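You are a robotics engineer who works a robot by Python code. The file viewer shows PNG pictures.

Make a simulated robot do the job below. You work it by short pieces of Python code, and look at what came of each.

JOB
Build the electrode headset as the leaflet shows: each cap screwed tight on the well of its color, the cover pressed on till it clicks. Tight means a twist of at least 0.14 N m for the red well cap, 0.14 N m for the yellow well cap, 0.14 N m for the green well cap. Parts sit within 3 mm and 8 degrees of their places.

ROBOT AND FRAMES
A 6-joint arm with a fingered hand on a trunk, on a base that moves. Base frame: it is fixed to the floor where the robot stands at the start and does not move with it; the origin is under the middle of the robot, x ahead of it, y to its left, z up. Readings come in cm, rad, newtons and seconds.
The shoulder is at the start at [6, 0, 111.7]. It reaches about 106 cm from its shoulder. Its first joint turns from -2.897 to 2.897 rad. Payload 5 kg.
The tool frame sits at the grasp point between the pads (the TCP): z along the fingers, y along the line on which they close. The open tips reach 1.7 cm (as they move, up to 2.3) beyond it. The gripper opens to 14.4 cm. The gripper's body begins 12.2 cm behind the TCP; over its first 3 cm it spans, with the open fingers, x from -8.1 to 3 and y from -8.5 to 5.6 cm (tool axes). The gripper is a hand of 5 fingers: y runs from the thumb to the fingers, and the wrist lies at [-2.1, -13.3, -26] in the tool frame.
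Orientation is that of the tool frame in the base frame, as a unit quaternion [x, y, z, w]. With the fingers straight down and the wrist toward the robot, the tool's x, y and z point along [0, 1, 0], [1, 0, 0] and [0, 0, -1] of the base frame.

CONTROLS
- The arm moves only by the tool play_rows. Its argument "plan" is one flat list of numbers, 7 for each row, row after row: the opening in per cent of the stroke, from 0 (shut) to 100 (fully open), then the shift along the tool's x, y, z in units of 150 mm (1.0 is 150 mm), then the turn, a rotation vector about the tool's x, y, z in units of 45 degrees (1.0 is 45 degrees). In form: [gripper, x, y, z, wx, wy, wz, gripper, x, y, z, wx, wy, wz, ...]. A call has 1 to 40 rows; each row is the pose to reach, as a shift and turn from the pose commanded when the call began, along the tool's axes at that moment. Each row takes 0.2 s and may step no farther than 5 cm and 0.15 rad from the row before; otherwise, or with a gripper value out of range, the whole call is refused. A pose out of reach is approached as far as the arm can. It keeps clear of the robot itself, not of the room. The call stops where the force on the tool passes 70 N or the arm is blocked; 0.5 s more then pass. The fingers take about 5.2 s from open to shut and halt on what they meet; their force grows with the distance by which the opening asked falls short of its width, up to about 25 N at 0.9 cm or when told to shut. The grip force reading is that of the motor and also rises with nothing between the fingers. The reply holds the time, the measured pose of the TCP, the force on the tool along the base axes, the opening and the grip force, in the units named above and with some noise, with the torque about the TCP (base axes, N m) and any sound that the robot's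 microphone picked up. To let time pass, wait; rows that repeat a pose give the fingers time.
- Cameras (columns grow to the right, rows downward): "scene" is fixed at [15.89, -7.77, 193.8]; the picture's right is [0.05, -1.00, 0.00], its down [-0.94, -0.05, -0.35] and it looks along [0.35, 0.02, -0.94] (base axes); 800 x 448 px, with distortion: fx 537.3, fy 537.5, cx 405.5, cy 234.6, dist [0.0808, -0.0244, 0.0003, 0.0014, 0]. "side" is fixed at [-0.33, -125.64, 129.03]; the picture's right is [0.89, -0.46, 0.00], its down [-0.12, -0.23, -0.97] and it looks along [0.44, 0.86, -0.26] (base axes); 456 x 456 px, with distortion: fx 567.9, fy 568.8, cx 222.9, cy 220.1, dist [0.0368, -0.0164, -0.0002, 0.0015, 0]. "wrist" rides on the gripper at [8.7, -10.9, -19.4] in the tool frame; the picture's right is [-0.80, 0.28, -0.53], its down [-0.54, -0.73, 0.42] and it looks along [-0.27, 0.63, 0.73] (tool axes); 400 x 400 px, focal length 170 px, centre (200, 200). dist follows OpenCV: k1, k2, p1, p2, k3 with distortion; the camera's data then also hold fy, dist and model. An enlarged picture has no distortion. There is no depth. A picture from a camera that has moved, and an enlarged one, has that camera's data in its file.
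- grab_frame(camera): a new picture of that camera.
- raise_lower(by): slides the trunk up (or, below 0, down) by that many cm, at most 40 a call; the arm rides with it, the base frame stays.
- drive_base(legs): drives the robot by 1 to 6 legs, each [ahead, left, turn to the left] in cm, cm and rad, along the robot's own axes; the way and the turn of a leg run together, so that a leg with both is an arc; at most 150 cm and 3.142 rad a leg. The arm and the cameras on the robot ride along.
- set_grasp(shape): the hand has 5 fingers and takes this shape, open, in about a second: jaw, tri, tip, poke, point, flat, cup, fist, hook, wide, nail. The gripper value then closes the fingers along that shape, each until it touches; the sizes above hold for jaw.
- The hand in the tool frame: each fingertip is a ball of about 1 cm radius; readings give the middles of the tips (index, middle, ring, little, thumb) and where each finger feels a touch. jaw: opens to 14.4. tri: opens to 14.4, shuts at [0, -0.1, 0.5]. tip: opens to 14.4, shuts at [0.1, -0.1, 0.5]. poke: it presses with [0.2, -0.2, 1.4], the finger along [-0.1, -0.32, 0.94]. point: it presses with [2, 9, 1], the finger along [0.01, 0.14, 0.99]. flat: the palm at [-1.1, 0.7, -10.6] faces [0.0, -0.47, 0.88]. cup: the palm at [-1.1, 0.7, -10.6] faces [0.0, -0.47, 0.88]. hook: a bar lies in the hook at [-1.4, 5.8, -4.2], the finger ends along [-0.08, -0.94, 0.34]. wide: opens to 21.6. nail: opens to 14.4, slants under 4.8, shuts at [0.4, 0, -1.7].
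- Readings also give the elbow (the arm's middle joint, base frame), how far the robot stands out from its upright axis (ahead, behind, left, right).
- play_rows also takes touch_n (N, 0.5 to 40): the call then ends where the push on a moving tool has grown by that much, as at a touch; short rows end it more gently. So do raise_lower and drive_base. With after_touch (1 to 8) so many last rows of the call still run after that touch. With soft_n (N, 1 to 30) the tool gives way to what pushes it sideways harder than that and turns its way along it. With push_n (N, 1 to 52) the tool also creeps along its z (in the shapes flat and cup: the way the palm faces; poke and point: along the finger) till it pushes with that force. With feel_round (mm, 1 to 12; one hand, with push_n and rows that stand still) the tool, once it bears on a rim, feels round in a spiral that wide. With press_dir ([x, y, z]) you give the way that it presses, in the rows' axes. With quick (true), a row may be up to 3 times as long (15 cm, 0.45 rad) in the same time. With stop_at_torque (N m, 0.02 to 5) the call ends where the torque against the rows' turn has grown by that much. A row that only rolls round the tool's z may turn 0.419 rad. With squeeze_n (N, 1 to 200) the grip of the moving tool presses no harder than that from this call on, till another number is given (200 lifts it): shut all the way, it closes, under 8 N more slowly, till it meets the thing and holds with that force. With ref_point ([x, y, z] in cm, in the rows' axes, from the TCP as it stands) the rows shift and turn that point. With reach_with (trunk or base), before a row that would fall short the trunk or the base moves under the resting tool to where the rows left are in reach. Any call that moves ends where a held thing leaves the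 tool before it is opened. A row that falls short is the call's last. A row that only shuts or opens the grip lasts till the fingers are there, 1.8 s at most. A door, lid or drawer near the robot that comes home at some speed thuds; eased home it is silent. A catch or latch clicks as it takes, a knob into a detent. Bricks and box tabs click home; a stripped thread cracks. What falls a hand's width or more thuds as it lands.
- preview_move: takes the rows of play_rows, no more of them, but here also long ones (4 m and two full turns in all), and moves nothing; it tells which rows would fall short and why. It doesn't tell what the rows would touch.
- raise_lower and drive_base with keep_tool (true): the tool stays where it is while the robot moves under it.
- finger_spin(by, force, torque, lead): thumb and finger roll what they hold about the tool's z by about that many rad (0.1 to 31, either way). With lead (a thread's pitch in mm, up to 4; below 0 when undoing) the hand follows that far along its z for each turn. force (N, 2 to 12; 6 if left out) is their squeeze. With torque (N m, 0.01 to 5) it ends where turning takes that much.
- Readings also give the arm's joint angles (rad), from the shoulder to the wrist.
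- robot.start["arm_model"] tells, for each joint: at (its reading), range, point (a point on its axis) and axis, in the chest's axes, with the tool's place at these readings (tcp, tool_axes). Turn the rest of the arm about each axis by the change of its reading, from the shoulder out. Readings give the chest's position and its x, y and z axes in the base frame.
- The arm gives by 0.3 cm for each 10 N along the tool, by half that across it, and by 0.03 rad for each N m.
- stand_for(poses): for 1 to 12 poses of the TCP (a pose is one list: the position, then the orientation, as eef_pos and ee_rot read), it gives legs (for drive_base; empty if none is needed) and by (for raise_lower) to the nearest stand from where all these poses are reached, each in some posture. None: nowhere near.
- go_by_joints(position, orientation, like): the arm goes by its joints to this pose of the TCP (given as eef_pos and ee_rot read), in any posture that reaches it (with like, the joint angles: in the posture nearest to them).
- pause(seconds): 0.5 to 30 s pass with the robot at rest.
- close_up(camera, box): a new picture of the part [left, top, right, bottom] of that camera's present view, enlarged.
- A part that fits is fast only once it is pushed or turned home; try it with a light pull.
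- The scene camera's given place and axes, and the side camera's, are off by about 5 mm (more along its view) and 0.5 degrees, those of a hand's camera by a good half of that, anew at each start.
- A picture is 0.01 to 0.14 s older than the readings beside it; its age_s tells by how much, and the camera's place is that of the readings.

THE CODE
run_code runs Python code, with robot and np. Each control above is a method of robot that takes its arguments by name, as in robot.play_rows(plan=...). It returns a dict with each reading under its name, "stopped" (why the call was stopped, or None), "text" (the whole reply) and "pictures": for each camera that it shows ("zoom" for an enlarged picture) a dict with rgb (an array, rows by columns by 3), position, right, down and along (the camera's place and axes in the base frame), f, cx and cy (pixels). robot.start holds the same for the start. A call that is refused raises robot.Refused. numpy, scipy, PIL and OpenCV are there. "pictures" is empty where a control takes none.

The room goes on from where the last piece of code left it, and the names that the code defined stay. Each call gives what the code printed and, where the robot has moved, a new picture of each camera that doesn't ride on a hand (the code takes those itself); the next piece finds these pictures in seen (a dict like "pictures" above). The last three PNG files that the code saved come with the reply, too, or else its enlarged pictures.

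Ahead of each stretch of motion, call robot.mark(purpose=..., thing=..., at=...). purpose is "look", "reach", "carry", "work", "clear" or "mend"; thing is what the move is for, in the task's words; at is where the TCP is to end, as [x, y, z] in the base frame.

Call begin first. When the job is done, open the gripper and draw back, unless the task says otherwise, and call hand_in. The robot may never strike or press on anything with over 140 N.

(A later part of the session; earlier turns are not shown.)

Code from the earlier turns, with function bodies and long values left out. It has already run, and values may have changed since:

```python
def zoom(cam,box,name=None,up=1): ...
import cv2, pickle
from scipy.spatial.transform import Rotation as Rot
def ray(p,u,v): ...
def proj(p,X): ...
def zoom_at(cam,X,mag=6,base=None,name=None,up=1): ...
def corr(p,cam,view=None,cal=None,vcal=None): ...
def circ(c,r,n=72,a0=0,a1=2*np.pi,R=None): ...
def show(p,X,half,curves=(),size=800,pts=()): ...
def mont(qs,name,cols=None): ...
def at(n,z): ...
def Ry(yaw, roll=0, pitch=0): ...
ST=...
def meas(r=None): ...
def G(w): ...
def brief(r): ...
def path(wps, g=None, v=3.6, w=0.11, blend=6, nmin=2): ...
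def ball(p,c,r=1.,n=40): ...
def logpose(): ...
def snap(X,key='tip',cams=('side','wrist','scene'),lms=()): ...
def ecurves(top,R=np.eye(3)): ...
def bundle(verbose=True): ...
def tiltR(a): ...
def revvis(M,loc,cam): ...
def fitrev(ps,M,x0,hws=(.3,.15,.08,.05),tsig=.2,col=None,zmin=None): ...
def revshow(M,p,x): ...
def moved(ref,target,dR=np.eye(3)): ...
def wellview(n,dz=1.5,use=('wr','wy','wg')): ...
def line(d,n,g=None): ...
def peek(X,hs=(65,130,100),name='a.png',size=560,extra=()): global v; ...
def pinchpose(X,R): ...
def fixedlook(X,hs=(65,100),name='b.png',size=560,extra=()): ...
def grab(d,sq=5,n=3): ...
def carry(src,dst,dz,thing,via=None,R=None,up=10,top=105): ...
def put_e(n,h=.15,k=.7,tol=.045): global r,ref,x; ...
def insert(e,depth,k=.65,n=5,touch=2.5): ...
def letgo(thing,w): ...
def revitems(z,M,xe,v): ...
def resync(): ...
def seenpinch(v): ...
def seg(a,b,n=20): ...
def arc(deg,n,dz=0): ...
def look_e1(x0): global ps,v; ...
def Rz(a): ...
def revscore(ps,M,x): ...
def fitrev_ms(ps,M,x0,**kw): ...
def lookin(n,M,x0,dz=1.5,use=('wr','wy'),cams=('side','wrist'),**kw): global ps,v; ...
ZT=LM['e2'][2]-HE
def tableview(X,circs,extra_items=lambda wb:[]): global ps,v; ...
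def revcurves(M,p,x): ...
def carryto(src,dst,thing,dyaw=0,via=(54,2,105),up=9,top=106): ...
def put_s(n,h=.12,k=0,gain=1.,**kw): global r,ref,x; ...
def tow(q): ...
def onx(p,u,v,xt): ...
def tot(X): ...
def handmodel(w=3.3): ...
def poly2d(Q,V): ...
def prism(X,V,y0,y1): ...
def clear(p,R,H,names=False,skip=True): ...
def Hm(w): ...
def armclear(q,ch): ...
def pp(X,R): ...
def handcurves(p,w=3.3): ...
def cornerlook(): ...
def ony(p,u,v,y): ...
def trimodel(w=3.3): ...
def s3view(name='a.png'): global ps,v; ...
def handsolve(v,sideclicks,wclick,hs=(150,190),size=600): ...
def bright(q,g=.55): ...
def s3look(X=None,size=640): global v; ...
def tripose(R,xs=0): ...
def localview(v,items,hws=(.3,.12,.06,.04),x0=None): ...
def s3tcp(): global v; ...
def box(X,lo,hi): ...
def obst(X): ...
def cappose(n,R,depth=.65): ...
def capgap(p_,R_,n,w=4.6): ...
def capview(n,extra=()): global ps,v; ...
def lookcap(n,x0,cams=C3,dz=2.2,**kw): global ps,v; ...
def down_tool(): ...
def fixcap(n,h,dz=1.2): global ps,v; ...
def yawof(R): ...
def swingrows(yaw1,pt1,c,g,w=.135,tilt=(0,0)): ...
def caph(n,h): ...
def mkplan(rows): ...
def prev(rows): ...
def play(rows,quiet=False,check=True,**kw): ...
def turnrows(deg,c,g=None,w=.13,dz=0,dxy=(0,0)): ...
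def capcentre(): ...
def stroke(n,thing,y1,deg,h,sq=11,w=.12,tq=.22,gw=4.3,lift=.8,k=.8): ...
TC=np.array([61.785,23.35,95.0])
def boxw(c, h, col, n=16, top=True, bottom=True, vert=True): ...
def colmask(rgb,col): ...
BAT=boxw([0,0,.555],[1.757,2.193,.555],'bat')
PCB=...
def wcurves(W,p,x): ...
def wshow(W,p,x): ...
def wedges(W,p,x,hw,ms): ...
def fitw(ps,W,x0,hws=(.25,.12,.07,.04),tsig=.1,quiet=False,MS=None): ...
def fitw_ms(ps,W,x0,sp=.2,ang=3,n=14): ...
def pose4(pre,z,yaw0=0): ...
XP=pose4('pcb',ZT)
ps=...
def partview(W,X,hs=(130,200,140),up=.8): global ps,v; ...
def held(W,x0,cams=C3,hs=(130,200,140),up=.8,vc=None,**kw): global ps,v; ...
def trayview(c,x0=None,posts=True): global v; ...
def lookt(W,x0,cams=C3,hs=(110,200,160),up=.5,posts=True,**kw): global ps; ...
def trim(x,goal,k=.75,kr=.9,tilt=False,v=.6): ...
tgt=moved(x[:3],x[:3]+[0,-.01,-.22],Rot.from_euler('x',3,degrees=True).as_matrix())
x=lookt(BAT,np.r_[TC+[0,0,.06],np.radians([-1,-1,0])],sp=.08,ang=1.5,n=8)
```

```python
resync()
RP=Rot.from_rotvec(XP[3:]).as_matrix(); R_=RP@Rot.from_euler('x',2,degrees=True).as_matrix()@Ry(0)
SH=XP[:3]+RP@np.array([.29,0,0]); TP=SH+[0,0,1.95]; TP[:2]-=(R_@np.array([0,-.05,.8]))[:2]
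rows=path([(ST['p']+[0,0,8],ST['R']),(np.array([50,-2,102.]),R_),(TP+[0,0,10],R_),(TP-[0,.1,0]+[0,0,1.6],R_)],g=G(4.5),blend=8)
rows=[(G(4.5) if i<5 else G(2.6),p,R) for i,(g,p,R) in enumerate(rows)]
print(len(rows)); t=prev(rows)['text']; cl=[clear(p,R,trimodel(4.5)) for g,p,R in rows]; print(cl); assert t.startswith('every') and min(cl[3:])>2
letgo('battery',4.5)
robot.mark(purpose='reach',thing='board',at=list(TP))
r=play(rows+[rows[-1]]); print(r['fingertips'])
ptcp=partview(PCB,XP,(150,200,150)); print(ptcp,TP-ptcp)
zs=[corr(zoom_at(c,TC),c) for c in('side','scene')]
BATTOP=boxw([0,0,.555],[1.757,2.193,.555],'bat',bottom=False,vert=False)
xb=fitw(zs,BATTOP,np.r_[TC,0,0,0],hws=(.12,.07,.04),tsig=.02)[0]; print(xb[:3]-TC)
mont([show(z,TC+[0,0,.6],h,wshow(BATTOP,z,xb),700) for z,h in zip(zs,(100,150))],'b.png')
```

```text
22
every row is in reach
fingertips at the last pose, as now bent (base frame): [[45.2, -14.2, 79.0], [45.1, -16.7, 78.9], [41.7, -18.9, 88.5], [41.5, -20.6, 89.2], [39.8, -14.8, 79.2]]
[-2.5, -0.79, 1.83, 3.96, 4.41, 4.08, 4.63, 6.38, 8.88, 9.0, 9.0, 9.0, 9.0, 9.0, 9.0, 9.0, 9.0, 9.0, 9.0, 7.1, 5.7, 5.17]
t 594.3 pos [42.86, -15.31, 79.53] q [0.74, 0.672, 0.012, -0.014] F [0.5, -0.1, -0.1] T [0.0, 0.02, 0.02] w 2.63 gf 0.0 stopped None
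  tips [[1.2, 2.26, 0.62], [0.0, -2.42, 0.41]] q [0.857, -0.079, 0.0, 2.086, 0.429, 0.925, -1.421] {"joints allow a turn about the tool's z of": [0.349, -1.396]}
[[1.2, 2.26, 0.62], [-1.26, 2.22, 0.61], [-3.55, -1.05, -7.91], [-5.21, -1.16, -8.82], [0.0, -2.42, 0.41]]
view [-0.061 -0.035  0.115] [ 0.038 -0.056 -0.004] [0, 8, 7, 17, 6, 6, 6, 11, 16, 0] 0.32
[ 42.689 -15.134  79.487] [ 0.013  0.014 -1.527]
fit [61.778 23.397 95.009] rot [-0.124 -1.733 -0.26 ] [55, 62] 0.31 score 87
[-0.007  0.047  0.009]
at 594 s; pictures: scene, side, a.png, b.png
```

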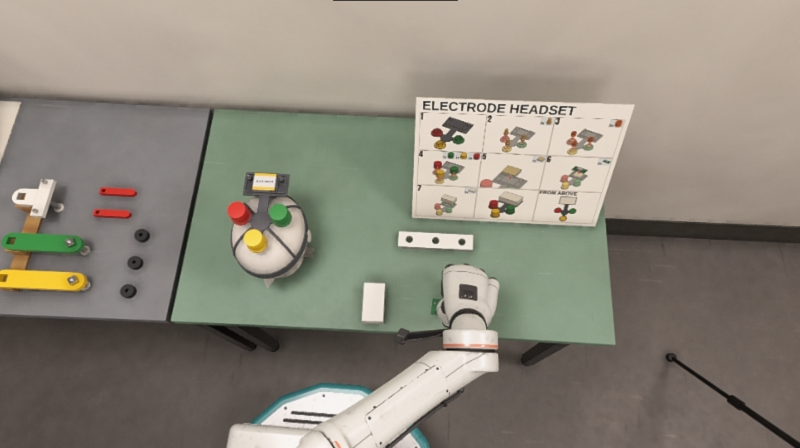

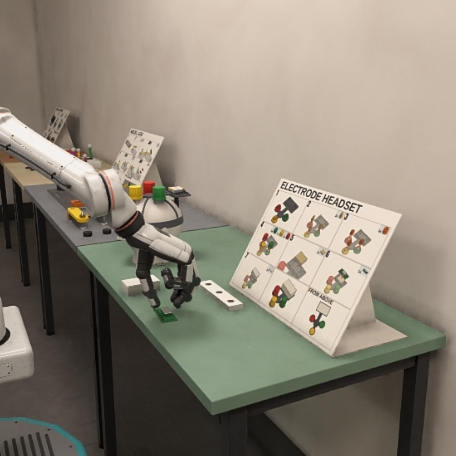

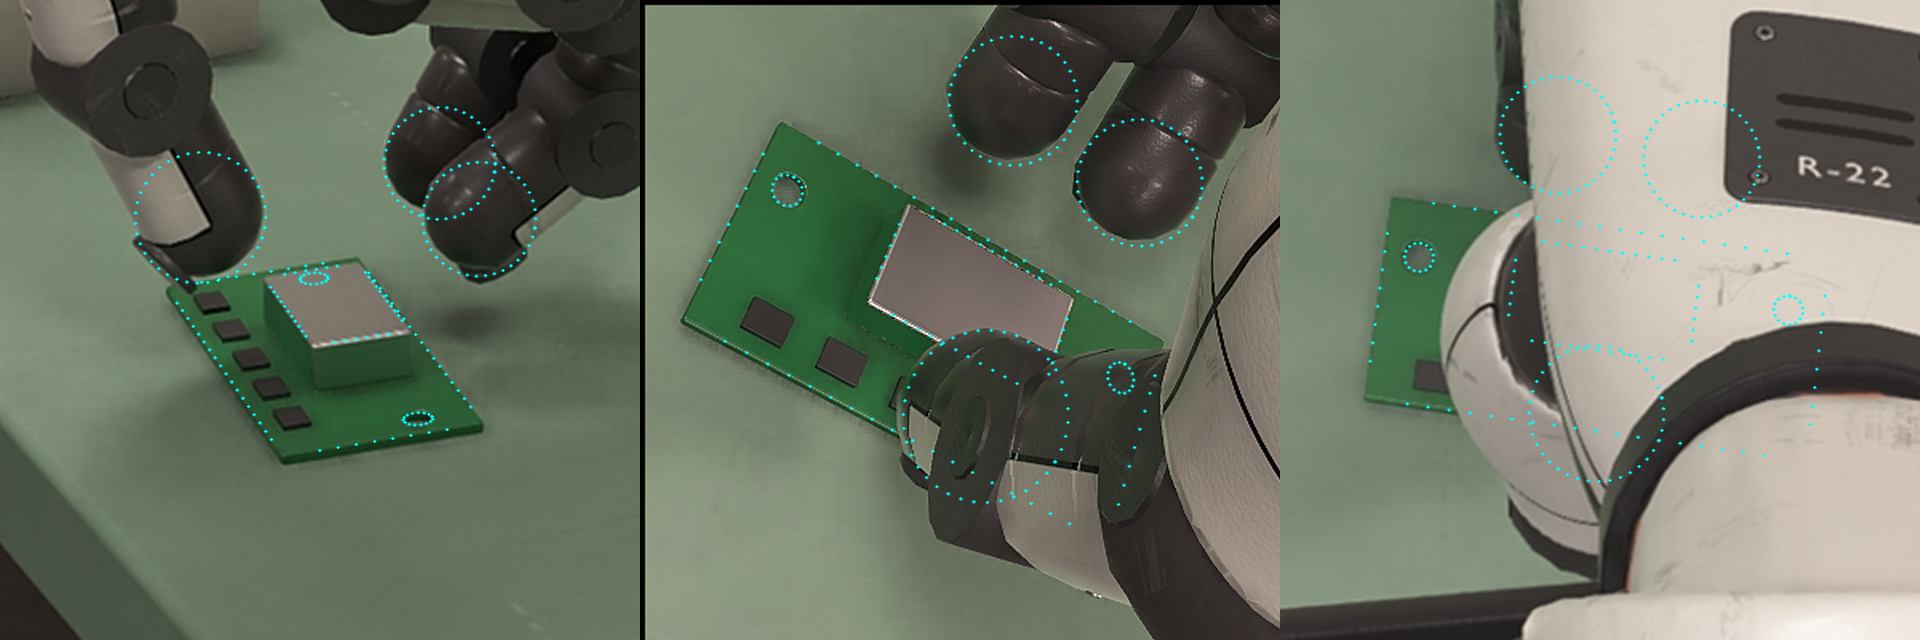

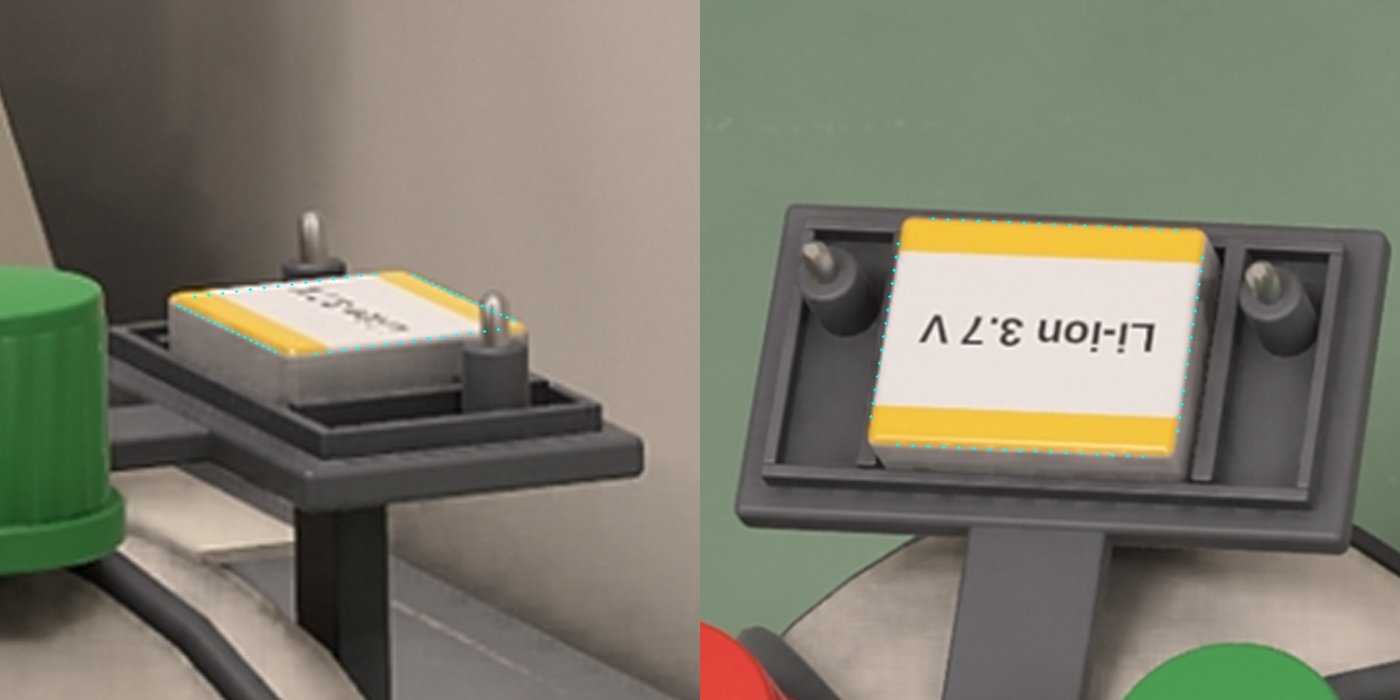

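```python
rows=[(G(2.15),ST['p']+np.r_[.1*min(1,d),0,-d],ST['R']) for d in(.35,.8,1.1,1.3,1.4,1.46,1.52)]
r=play(rows+[rows[-1]]*2,touch_n=1.8); print(r['fingertips'])
ptcp=partview(PCB,XP,(110,200,150)); print(ptcp,TP-ptcp)
```

```text
t 596.2 pos [42.89, -15.03, 78.07] q [0.74, 0.672, 0.012, -0.014] F [0.7, -0.9, 0.9] T [-0.01, 0.04, 0.0] w 2.23 gf 0.0 stopped None
  tips [[1.18, 2.08, 0.51], [0.0, -2.12, 0.38]] q [0.853, -0.066, 0.0, 2.108, 0.463, 0.89, -1.442] {'mean force': [-0.08, 0.21, -0.15], "joints allow a turn about the tool's z of": [0.349, -1.396]}
[[1.18, 2.08, 0.51], [-1.21, 2.15, 0.6], [-3.5, -1.04, -7.82], [-5.21, -1.16, -8.82], [0.0, -2.12, 0.38]]
view [0.032 0.022 0.023] [-0.03   0.003 -0.05 ] [0, 8, 2, 11, 4, 6, 5, 11, 16, 0] 0.27
[ 42.747 -15.014  78.025] [-0.045 -0.106 -0.065]
at 596 s; pictures: scene, side, a.png
```

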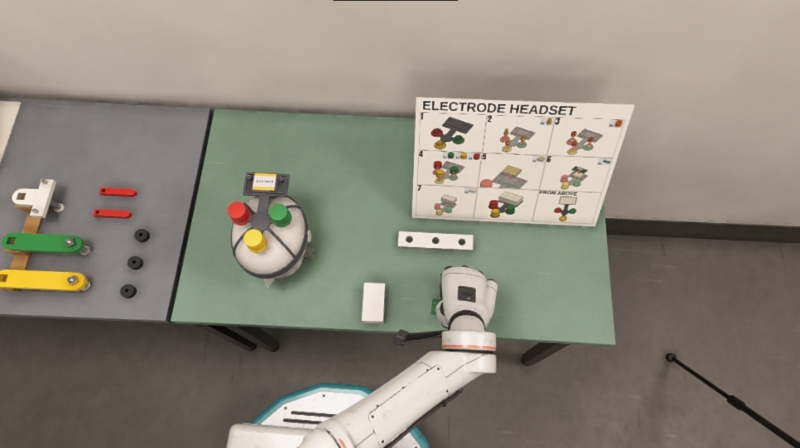

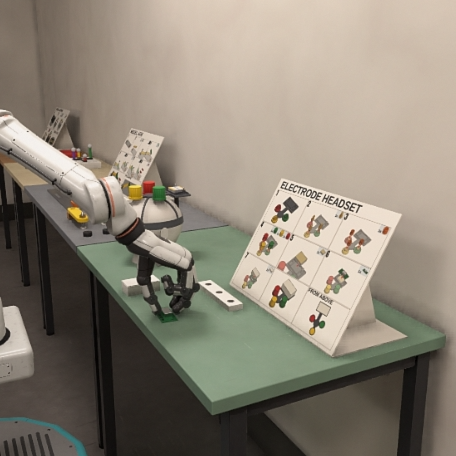

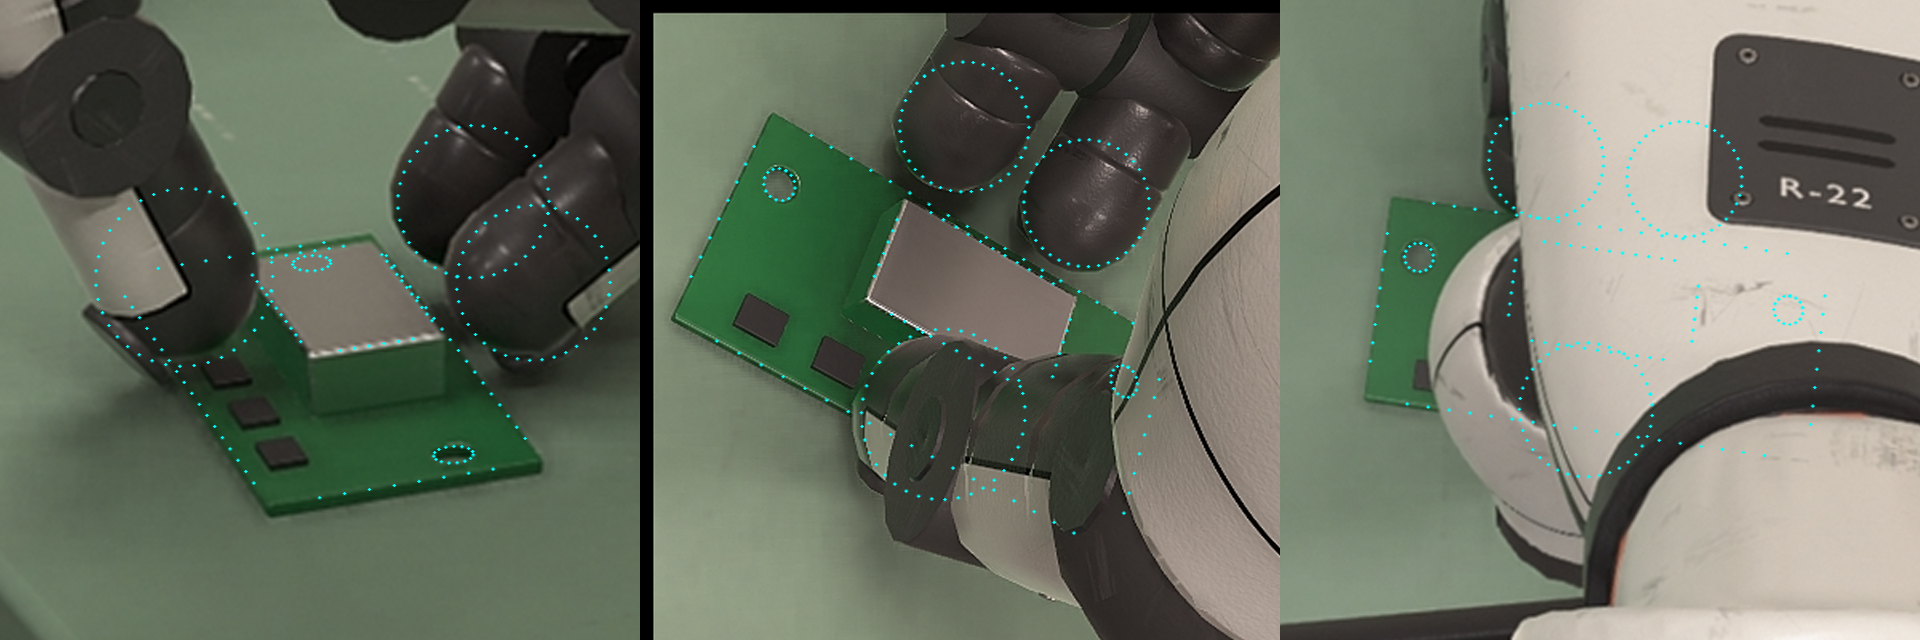

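```python
q=bright(show(ps[0],XP[:3]+[0,0,.5],85,[],1200)); mont([q],'a.png')
q0=show(ps[0],XP[:3]+[0,0,.8],110,[],640)
def ony(q,u,vv,yl):
    o,d=ray(q,u,vv); o=RP.T@(o-XP[:3]); d=RP.T@d; return o+d*(yl-o[1])/d[1]
for yl in(.1,-.2,-.5): print('thumb',ony(q0,168,388,yl))
for yl in(-1.15,-1.45,-1.7): print('mid',ony(q0,525,370,yl),ony(q0,497,358,yl))
```

```text
thumb [-2.002  0.1    0.151]
thumb [-2.08 -0.2   0.29]
thumb [-2.158 -0.5    0.429]
mid [ 2.374 -1.15   0.188] [ 2.005 -1.15   0.416]
mid [ 2.284 -1.45   0.328] [ 1.916 -1.45   0.556]
mid [ 2.209 -1.7    0.445] [ 1.841 -1.7    0.672]
at 596 s; pictures: a.png
```

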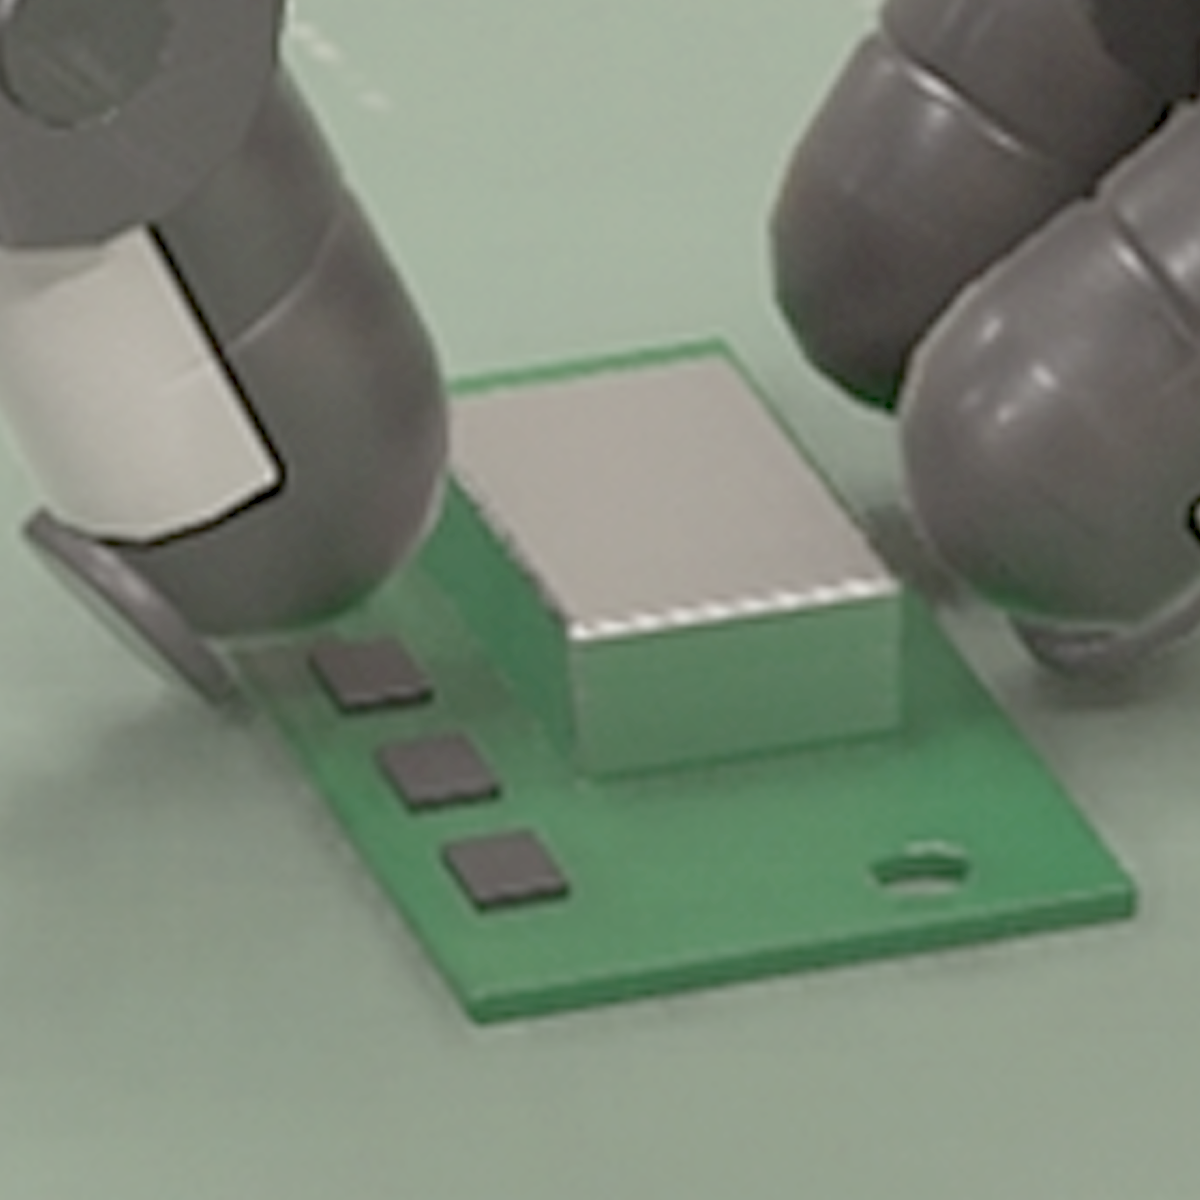

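```python
rows=[(ST['g'],ST['p']+np.r_[0,-.07,-d],ST['R']) for d in(.08,.15,.2)]
r=play(rows+[rows[-1]],touch_n=1.8)
p_=ST['p']+[0,0,.03 if r['stopped'] else 0]
r=play([(0,p_,ST['R'])]*3,squeeze_n=4.5); print(r['fingertips'])
x=held(PCB,XP,('side','scene'),(120,200,150),n=8,sp=.12,ang=1.5); print(x[:3]-XP[:3])
```

```text
t 597.2 pos [42.77, -15.11, 77.88] q [0.74, 0.672, 0.012, -0.014] F [0.0, 0.2, -0.3] T [0.02, 0.01, 0.03] w 2.23 gf 0.1 stopped None
  tips [[1.18, 2.08, 0.51], [0.0, -2.12, 0.38]] q [0.853, -0.063, 0.0, 2.11, 0.468, 0.887, -1.445] {"joints allow a turn about the tool's z of": [0.349, -1.396]}
t 599.0 pos [42.77, -15.11, 77.93] q [0.74, 0.672, 0.012, -0.013] F [-0.6, 0.2, 0.7] T [0.03, -0.02, -0.01] w 1.42 gf 4.5 stopped None
  tips [[1.17, 1.71, 0.62], [-0.03, -1.81, 0.45]] q [0.853, -0.063, 0.0, 2.108, 0.468, 0.887, -1.445] {'mean force': [0.12, 0.18, 0.78], 'touch': [[1.34, 0.9, 0.88], [-1.2, 0.82, 0.74], None, None, [-0.01, -0.96, 0.96]], "joints allow a turn about the tool's z of": [0.349, -1.396]}
[[1.17, 1.71, 0.62], [-1.2, 1.59, 0.46], [-3.52, -0.81, -8.78], [-5.18, -0.9, -9.62], [-0.03, -1.81, 0.45]]
fit [ 42.329 -14.988  76.044] rot [ 3.36  -0.125 -7.489] [49, 26] 0.22 score 56
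[-0.037  0.071  0.034]
at 599 s; pictures: scene, side, a.png
```

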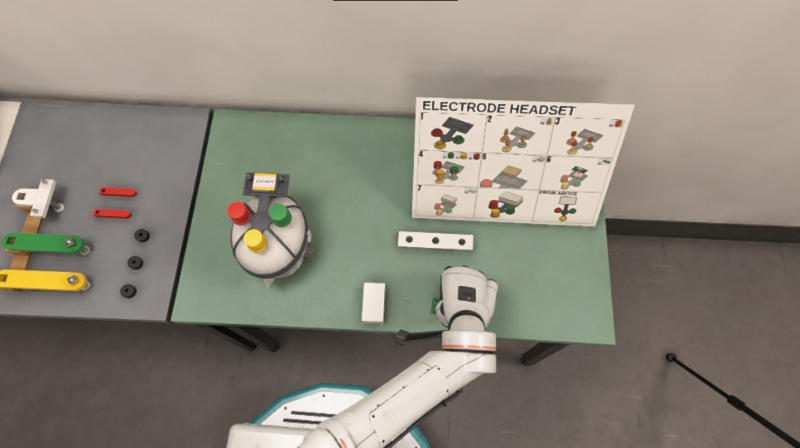

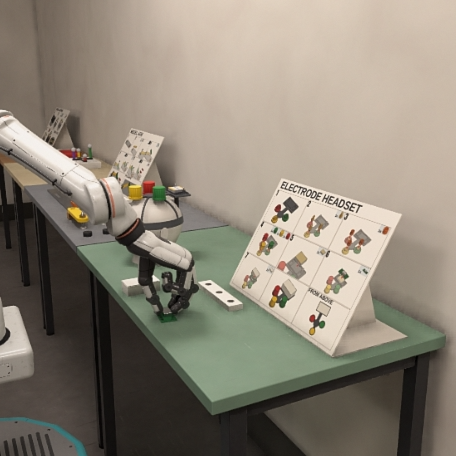

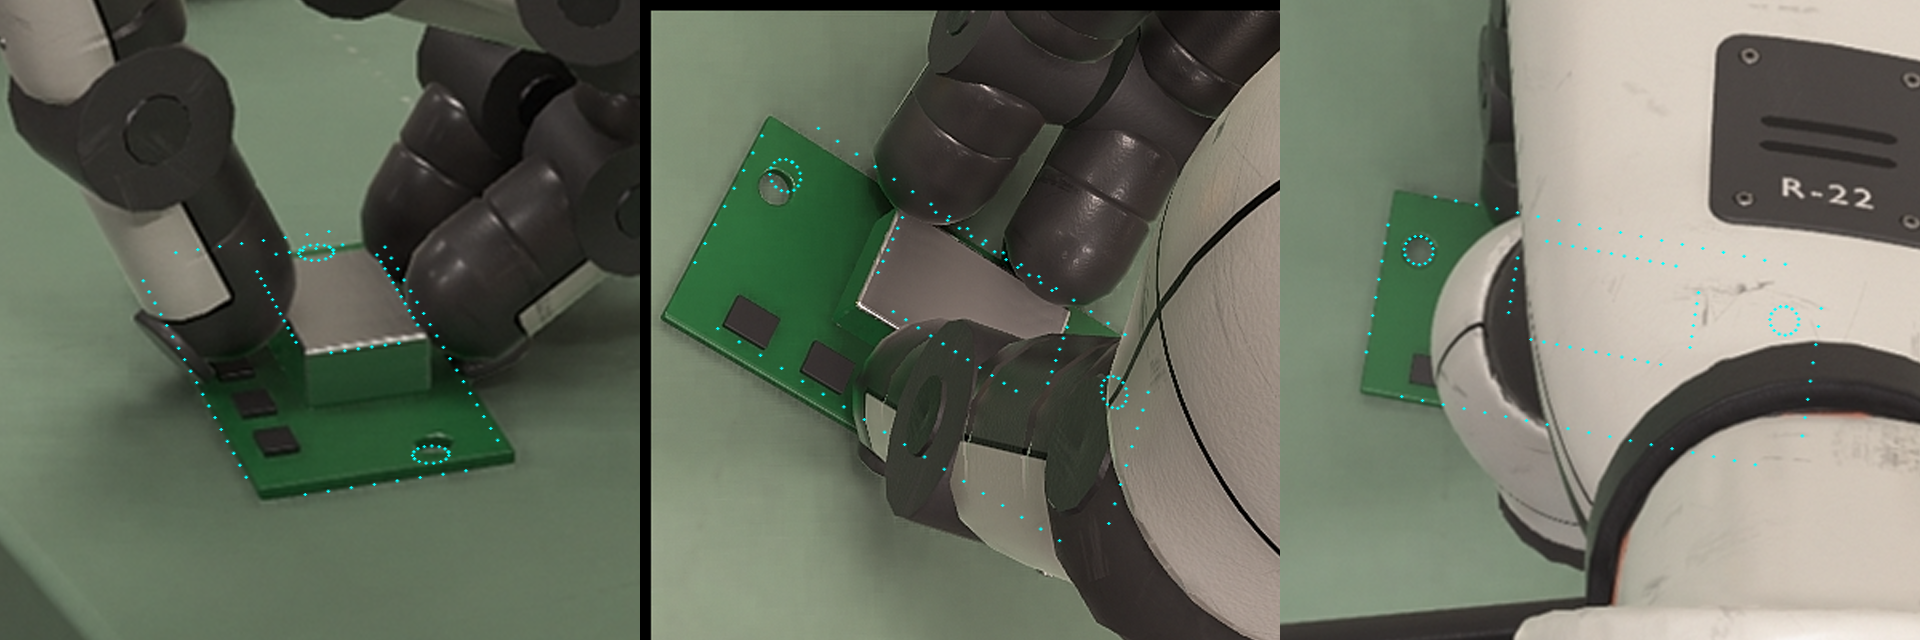

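```python
robot.mark(purpose='carry',thing='board',at=list(TC+[.3,0,3.1]))
BOX=None
def inhand():
    global BOX
    if BOX is None:
        wb=robot.grab_frame(camera='wrist')['pictures']['wrist']; mp,mR=meas(); u,vv=proj(wb,mp+mR@[.8,0,1.5])[0]; BOX=[u-34,vv-34,u+34,vv+34]
    return zoom('wrist',[float(b) for b in BOX])['rgb']
i0=inhand()
r=play(line([0,0,1.0],3)); i1=inhand(); print(r['fingertips'])
r=robot.pause(seconds=1.5); ST['r']=r; brief(r); i2=inhand()
mont([cv2.resize(a,(660,660),interpolation=cv2.INTER_CUBIC) for a in(i0,i1,i2)],'b.png')
def flow(a,b):
    g=[cv2.cvtColor(k,cv2.COLOR_RGB2GRAY) for k in(a,b)]; m=cv2.erode(cv2.dilate(colmask(a,'pcb').astype(np.uint8),np.ones((25,25))),np.ones((19,19)))
    p=cv2.goodFeaturesToTrack(g[0],12,.05,12,mask=m); q,st,_=cv2.calcOpticalFlowPyrLK(g[0],g[1],p,None,winSize=(13,13)); return np.c_[p[:,0],(q-p)[:,0]].round(1)
print(flow(i0,i1).T); print(flow(i1,i2).T)
x=held(PCB,XP+[0,0,1,0,0,-.03],('side','scene'),(120,200,150),n=12,sp=.12,ang=1.5); print(x[:3]-XP[:3])
```

```text
t 600.1 pos [42.76, -15.1, 78.85] q [0.74, 0.672, 0.011, -0.013] F [0.0, -0.1, -0.7] T [0.02, 0.0, 0.02] w 0.6 gf 0.1 stopped stopped in row 3: the held thing left the tool; the commanded pose is now the measured one
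  tips [[1.24, 1.32, 0.61], [0.02, -1.41, 0.41]] q [0.855, -0.075, 0.0, 2.098, 0.445, 0.908, -1.429] {'touch': [None, [-1.17, 0.9, 1.68], None, None, None], "joints allow a turn about the tool's z of": [0.349, -1.396], 'stopped in row 3': 'the held thing left the tool; the commanded pose is now the measured one'}
[[1.24, 1.32, 0.61], [-1.25, 1.26, 0.63], [-3.6, -0.99, -8.24], [-5.19, -1.19, -9.13], [0.02, -1.41, 0.41]]
t 601.6 pos [42.77, -15.09, 78.84] q [0.74, 0.672, 0.012, -0.014] F [0.2, -1.1, 0.6] T [-0.01, 0.02, 0.04] w 0.0 gf 3.3 stopped None
  tips [[1.25, 0.57, 0.6], [-0.01, -0.9, 0.42]] q [0.855, -0.073, 0.0, 2.096, 0.445, 0.908, -1.429] {'mean force': [0.07, -0.03, 0.53]}
[[161.  167.  185.  184.  237.   41.   79.  174.  185.  122.  158.  126. ]
 [210.  266.  226.  276.  181.  219.  223.  219.  155.  137.  285.  252. ]
 [-13.4   8.3 -15.7   7.3  37.6  -9.8 -10.4  -9.3 -12.2  -5.9  16.1  44.5]
 [  7.7 -18.9   6.4 -18.4 115.    7.2   7.4  10.2   4.9  20.1  -2.6  39.5]]
[[170.  148.  175.  175.  157.  224.  286.  191.  110.  238.   68.   96. ]
 [232.  217.  246.  160.  225.  190.  363.  258.  145.  198.  230.  137. ]
 [  1.6  -2.9  55.6 -14.6  -3.1 -81.5   9.9   7.2  -1.9 -60.6  -4.4  -1.4]
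 [  9.9   6.6  93.4  33.6   6.6  24.4 -35.8 -21.2   4.6 -81.3   4.8   5.2]]
fit [ 41.99  -14.986  77.005] rot [ 0.041  3.328 -8.634] [22, 15] 0.24 score 28
[-0.376  0.074  0.995]
at 603 s; pictures: scene, side, b.png, a.png
```

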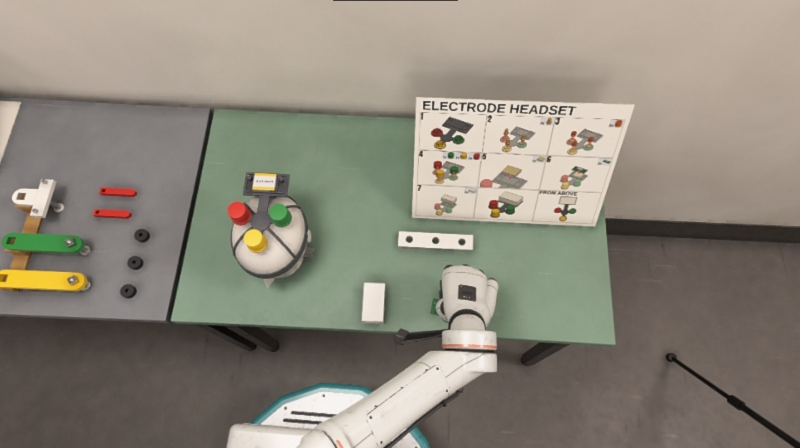

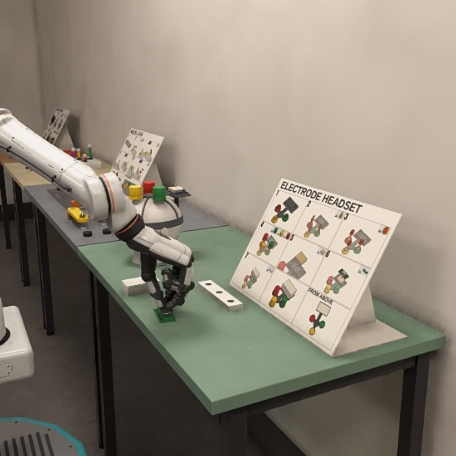

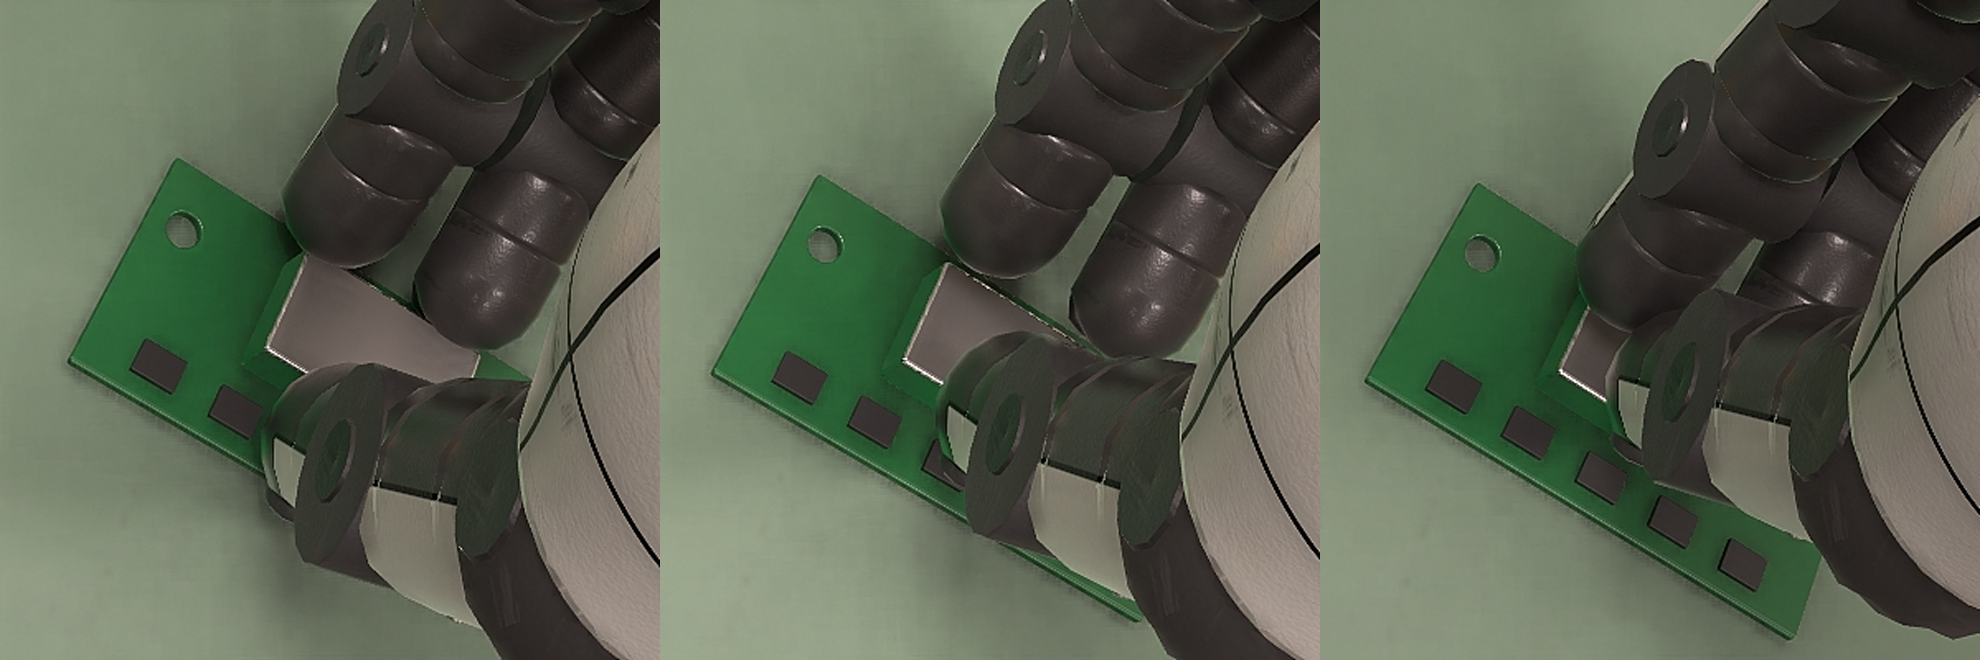

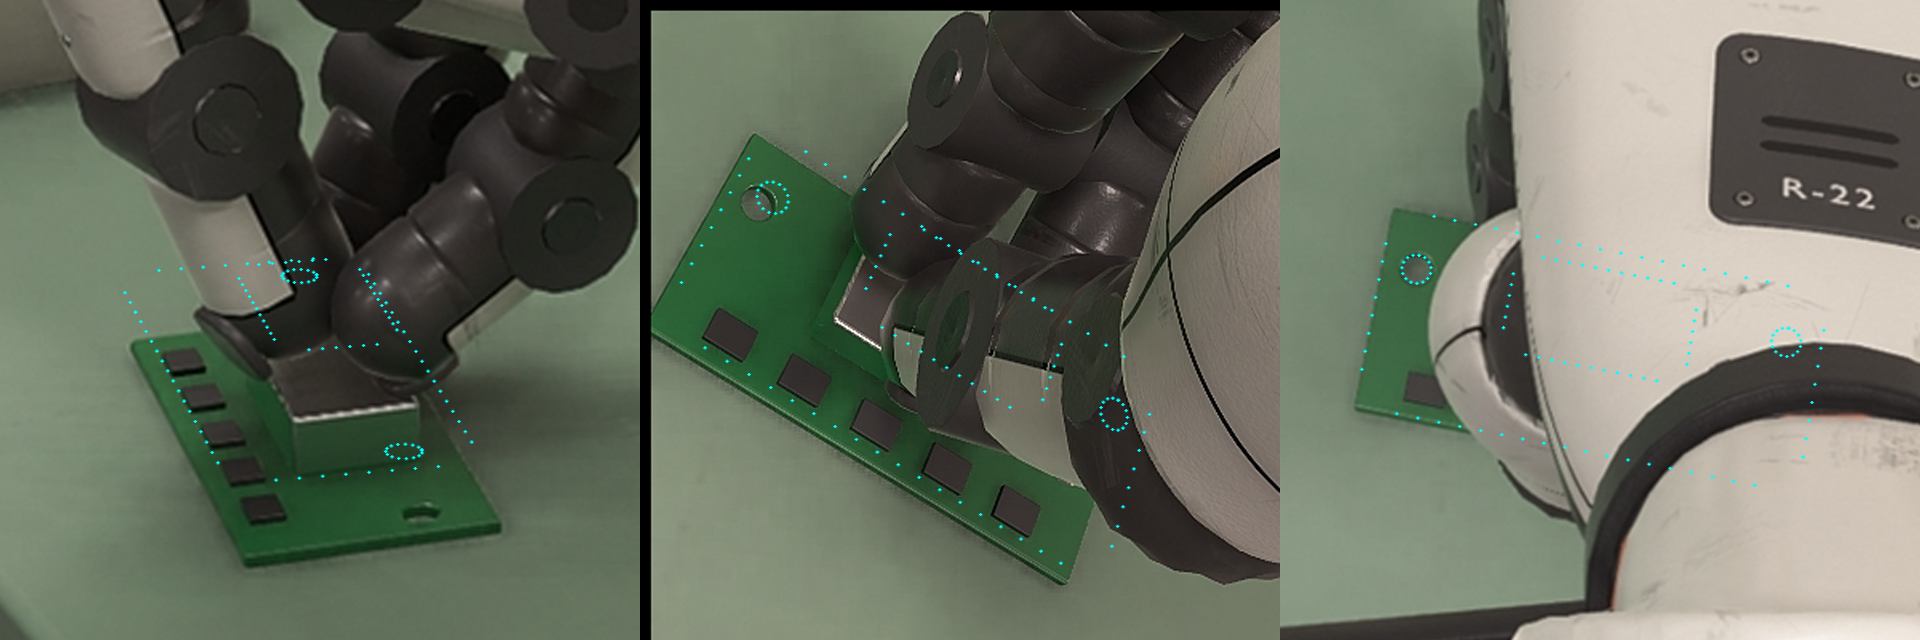

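```python
robot.mark(purpose='mend',thing='board',at=list(np.r_[XP[:2],ZT+.2]))
r=play(line([-.3,-.2,1.4],2),quiet=True)
r=robot.set_grasp(shape='nail'); ST['r']=r; ST['g']=100; print(r['text'])
r=play([(G(4.55),ST['p'],ST['R'])]*2,squeeze_n=20); print(r['fingertips'])
PCB=boxw([0,0,.082],[1.772,3.795,.082],'pcb',n=10,bottom=False,vert=False)+boxw([.29,0,.615],[.867,1.572,.452],'shield',n=14,bottom=False,vert=False)+[(circ(np.array([.79,s*3.2,.164]),.25,16),[np.array([0,0,1.])],'pcb') for s in(1,-1)]
x=held(PCB,XP+[-.2,0,0,0,0,-.05],('side','scene'),(200,200,150),up=2.5,n=12,sp=.1,ang=1); print(x[:3]-XP[:3])
```

```text
clock: 604.6
eef_pos: [42.54, -15.36, 80.35]
ee_rot: [0.74, 0.672, 0.012, -0.014]
ft_force: [0.3, 0.7, -0.1]
wrist_torque: [-0.03, 0.03, 0.01]
grip_width: 13.33
gripper_force: 0.1
shape: nail
fingertips: [[0.32, 7.85, 0.52], [-1.28, -0.61, -6.48], [-3.52, -1.09, -8.05], [-5.2, -1.0, -9.09], [0.09, -7.78, 0.31]]
joint angles: [0.864, -0.089, 0.0, 2.079, 0.415, 0.946, -1.421]
elbow: [4.52, 13.25, 119.55]
trunk travel left (down, up): [-24.6, 34.4]
robot x, y, heading: [-2.13, 14.04, -0.027]
stands out: [54.4, 31.9, 31.9, 37.6]
chest position: [-2.0, 14.11, 83.71]
chest axes: [[0.9996, -0.0291, -0.0003], [0.0291, 0.9996, 0.0003], [0.0003, -0.0003, 1.0]]
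t 606.8 pos [42.54, -15.35, 80.35] q [0.74, 0.672, 0.012, -0.014] F [0.6, -0.6, -0.7] T [0.01, 0.0, 0.01] w 4.41 gf 0.1 stopped None
  tips [[0.18, 3.32, -1.59], [0.16, -3.43, -1.78]] q [0.864, -0.089, 0.0, 2.079, 0.415, 0.946, -1.421] {'mean force': [0.06, -0.26, -0.01], "joints allow a turn about the tool's z of": [0.349, -1.396]}
[[0.18, 3.32, -1.59], [-1.15, -0.53, -6.69], [-3.53, -0.99, -7.9], [-5.2, -1.15, -8.76], [0.16, -3.43, -1.78]]
fit [ 42.21  -15.001  76.005] rot [ 0.152 -0.561 -8.729] [76, 28] 0.22 score 80
[-0.157  0.058 -0.005]
at 607 s; pictures: scene, side, a.png
```

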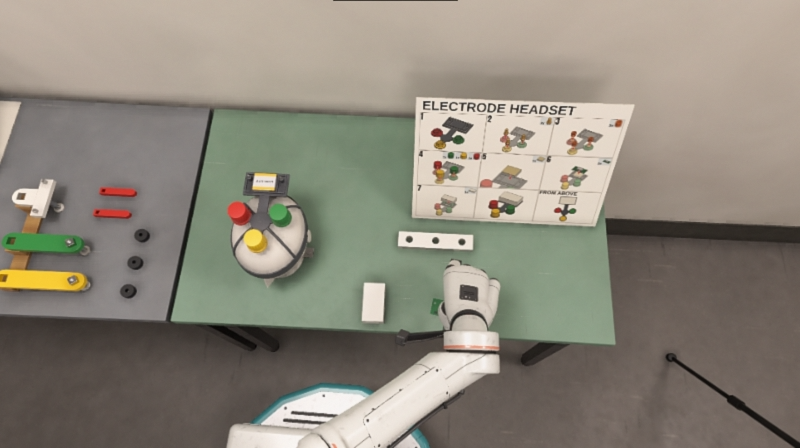

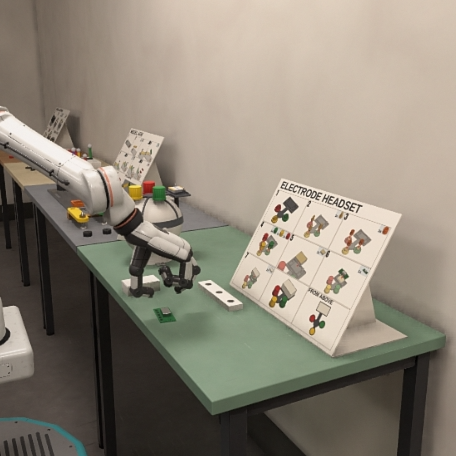

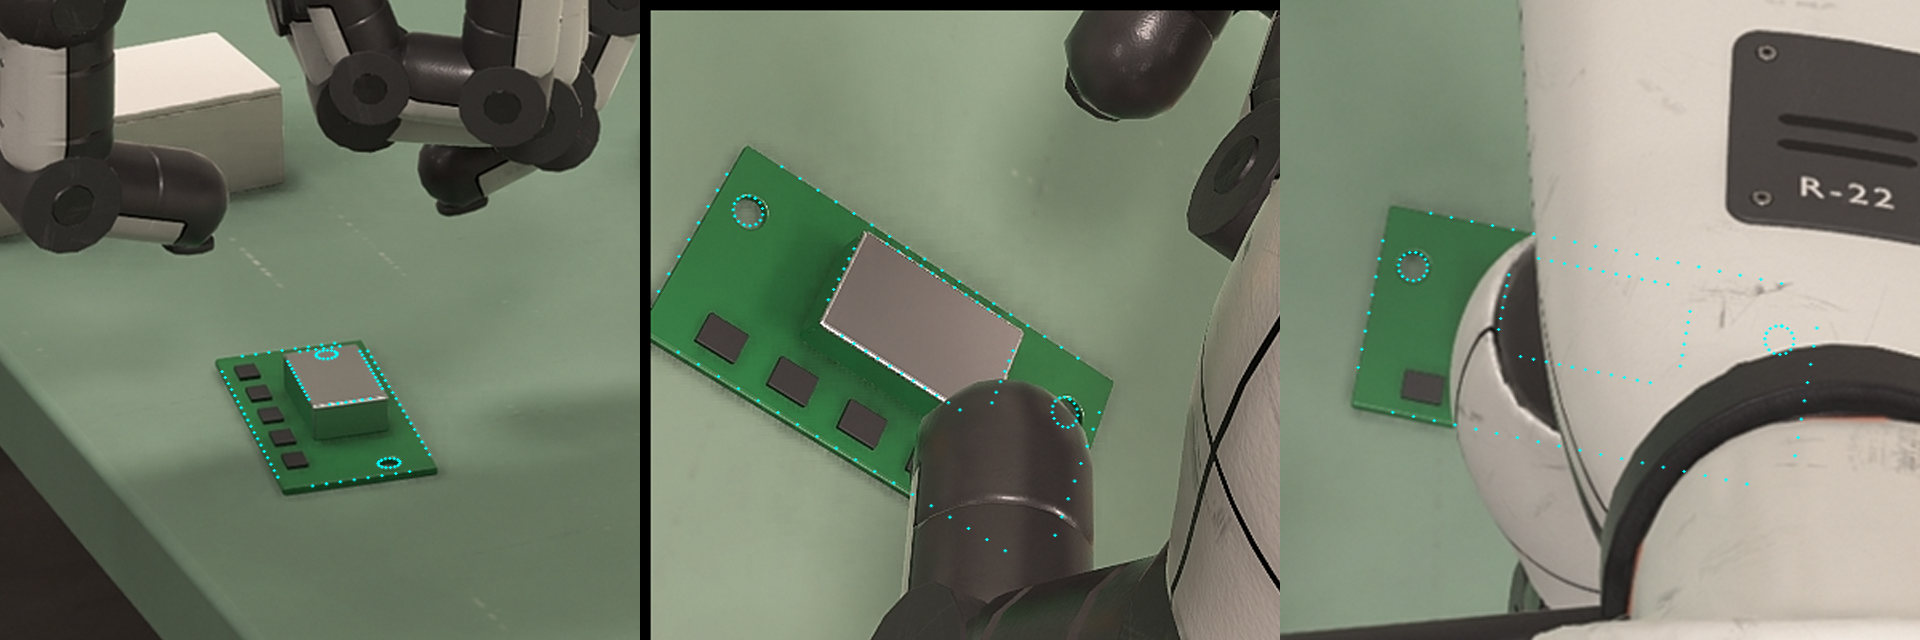

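```python
XP=np.r_[x[:2],ZT,0,0,x[5]]; RP=Rot.from_rotvec(XP[3:]).as_matrix()
ptcp=partview(PCB,XP,(200,200,150),up=2.5); mR=meas()[1]; T=np.array(ST['r']['fingertips']); print(ptcp)
c=ptcp+mR@[0,-.5,-1.5]; z=corr(zoom_at('side',c),'side')
grid=[np.array([ptcp+mR@[.17,yy,zz] for yy in np.arange(-8,8.1,.5)]) for zz in(-.5,0)]
q=bright(show(z,c,190,[ball(z,ptcp+mR@T[i],rr) for i,rr in((0,.98),(4,1.12))]+grid,1900)); mont([q['rgb'][450:1350]],'a.png')
```

```text
view [-0.035 -0.005  0.223] [-0.042 -0.043  0.03 ] [2, 8, 12, 18, 3, 6, 9, 11, 16, 8] 0.43
[ 42.406 -15.19   80.109]
at 607 s; pictures: a.png
```

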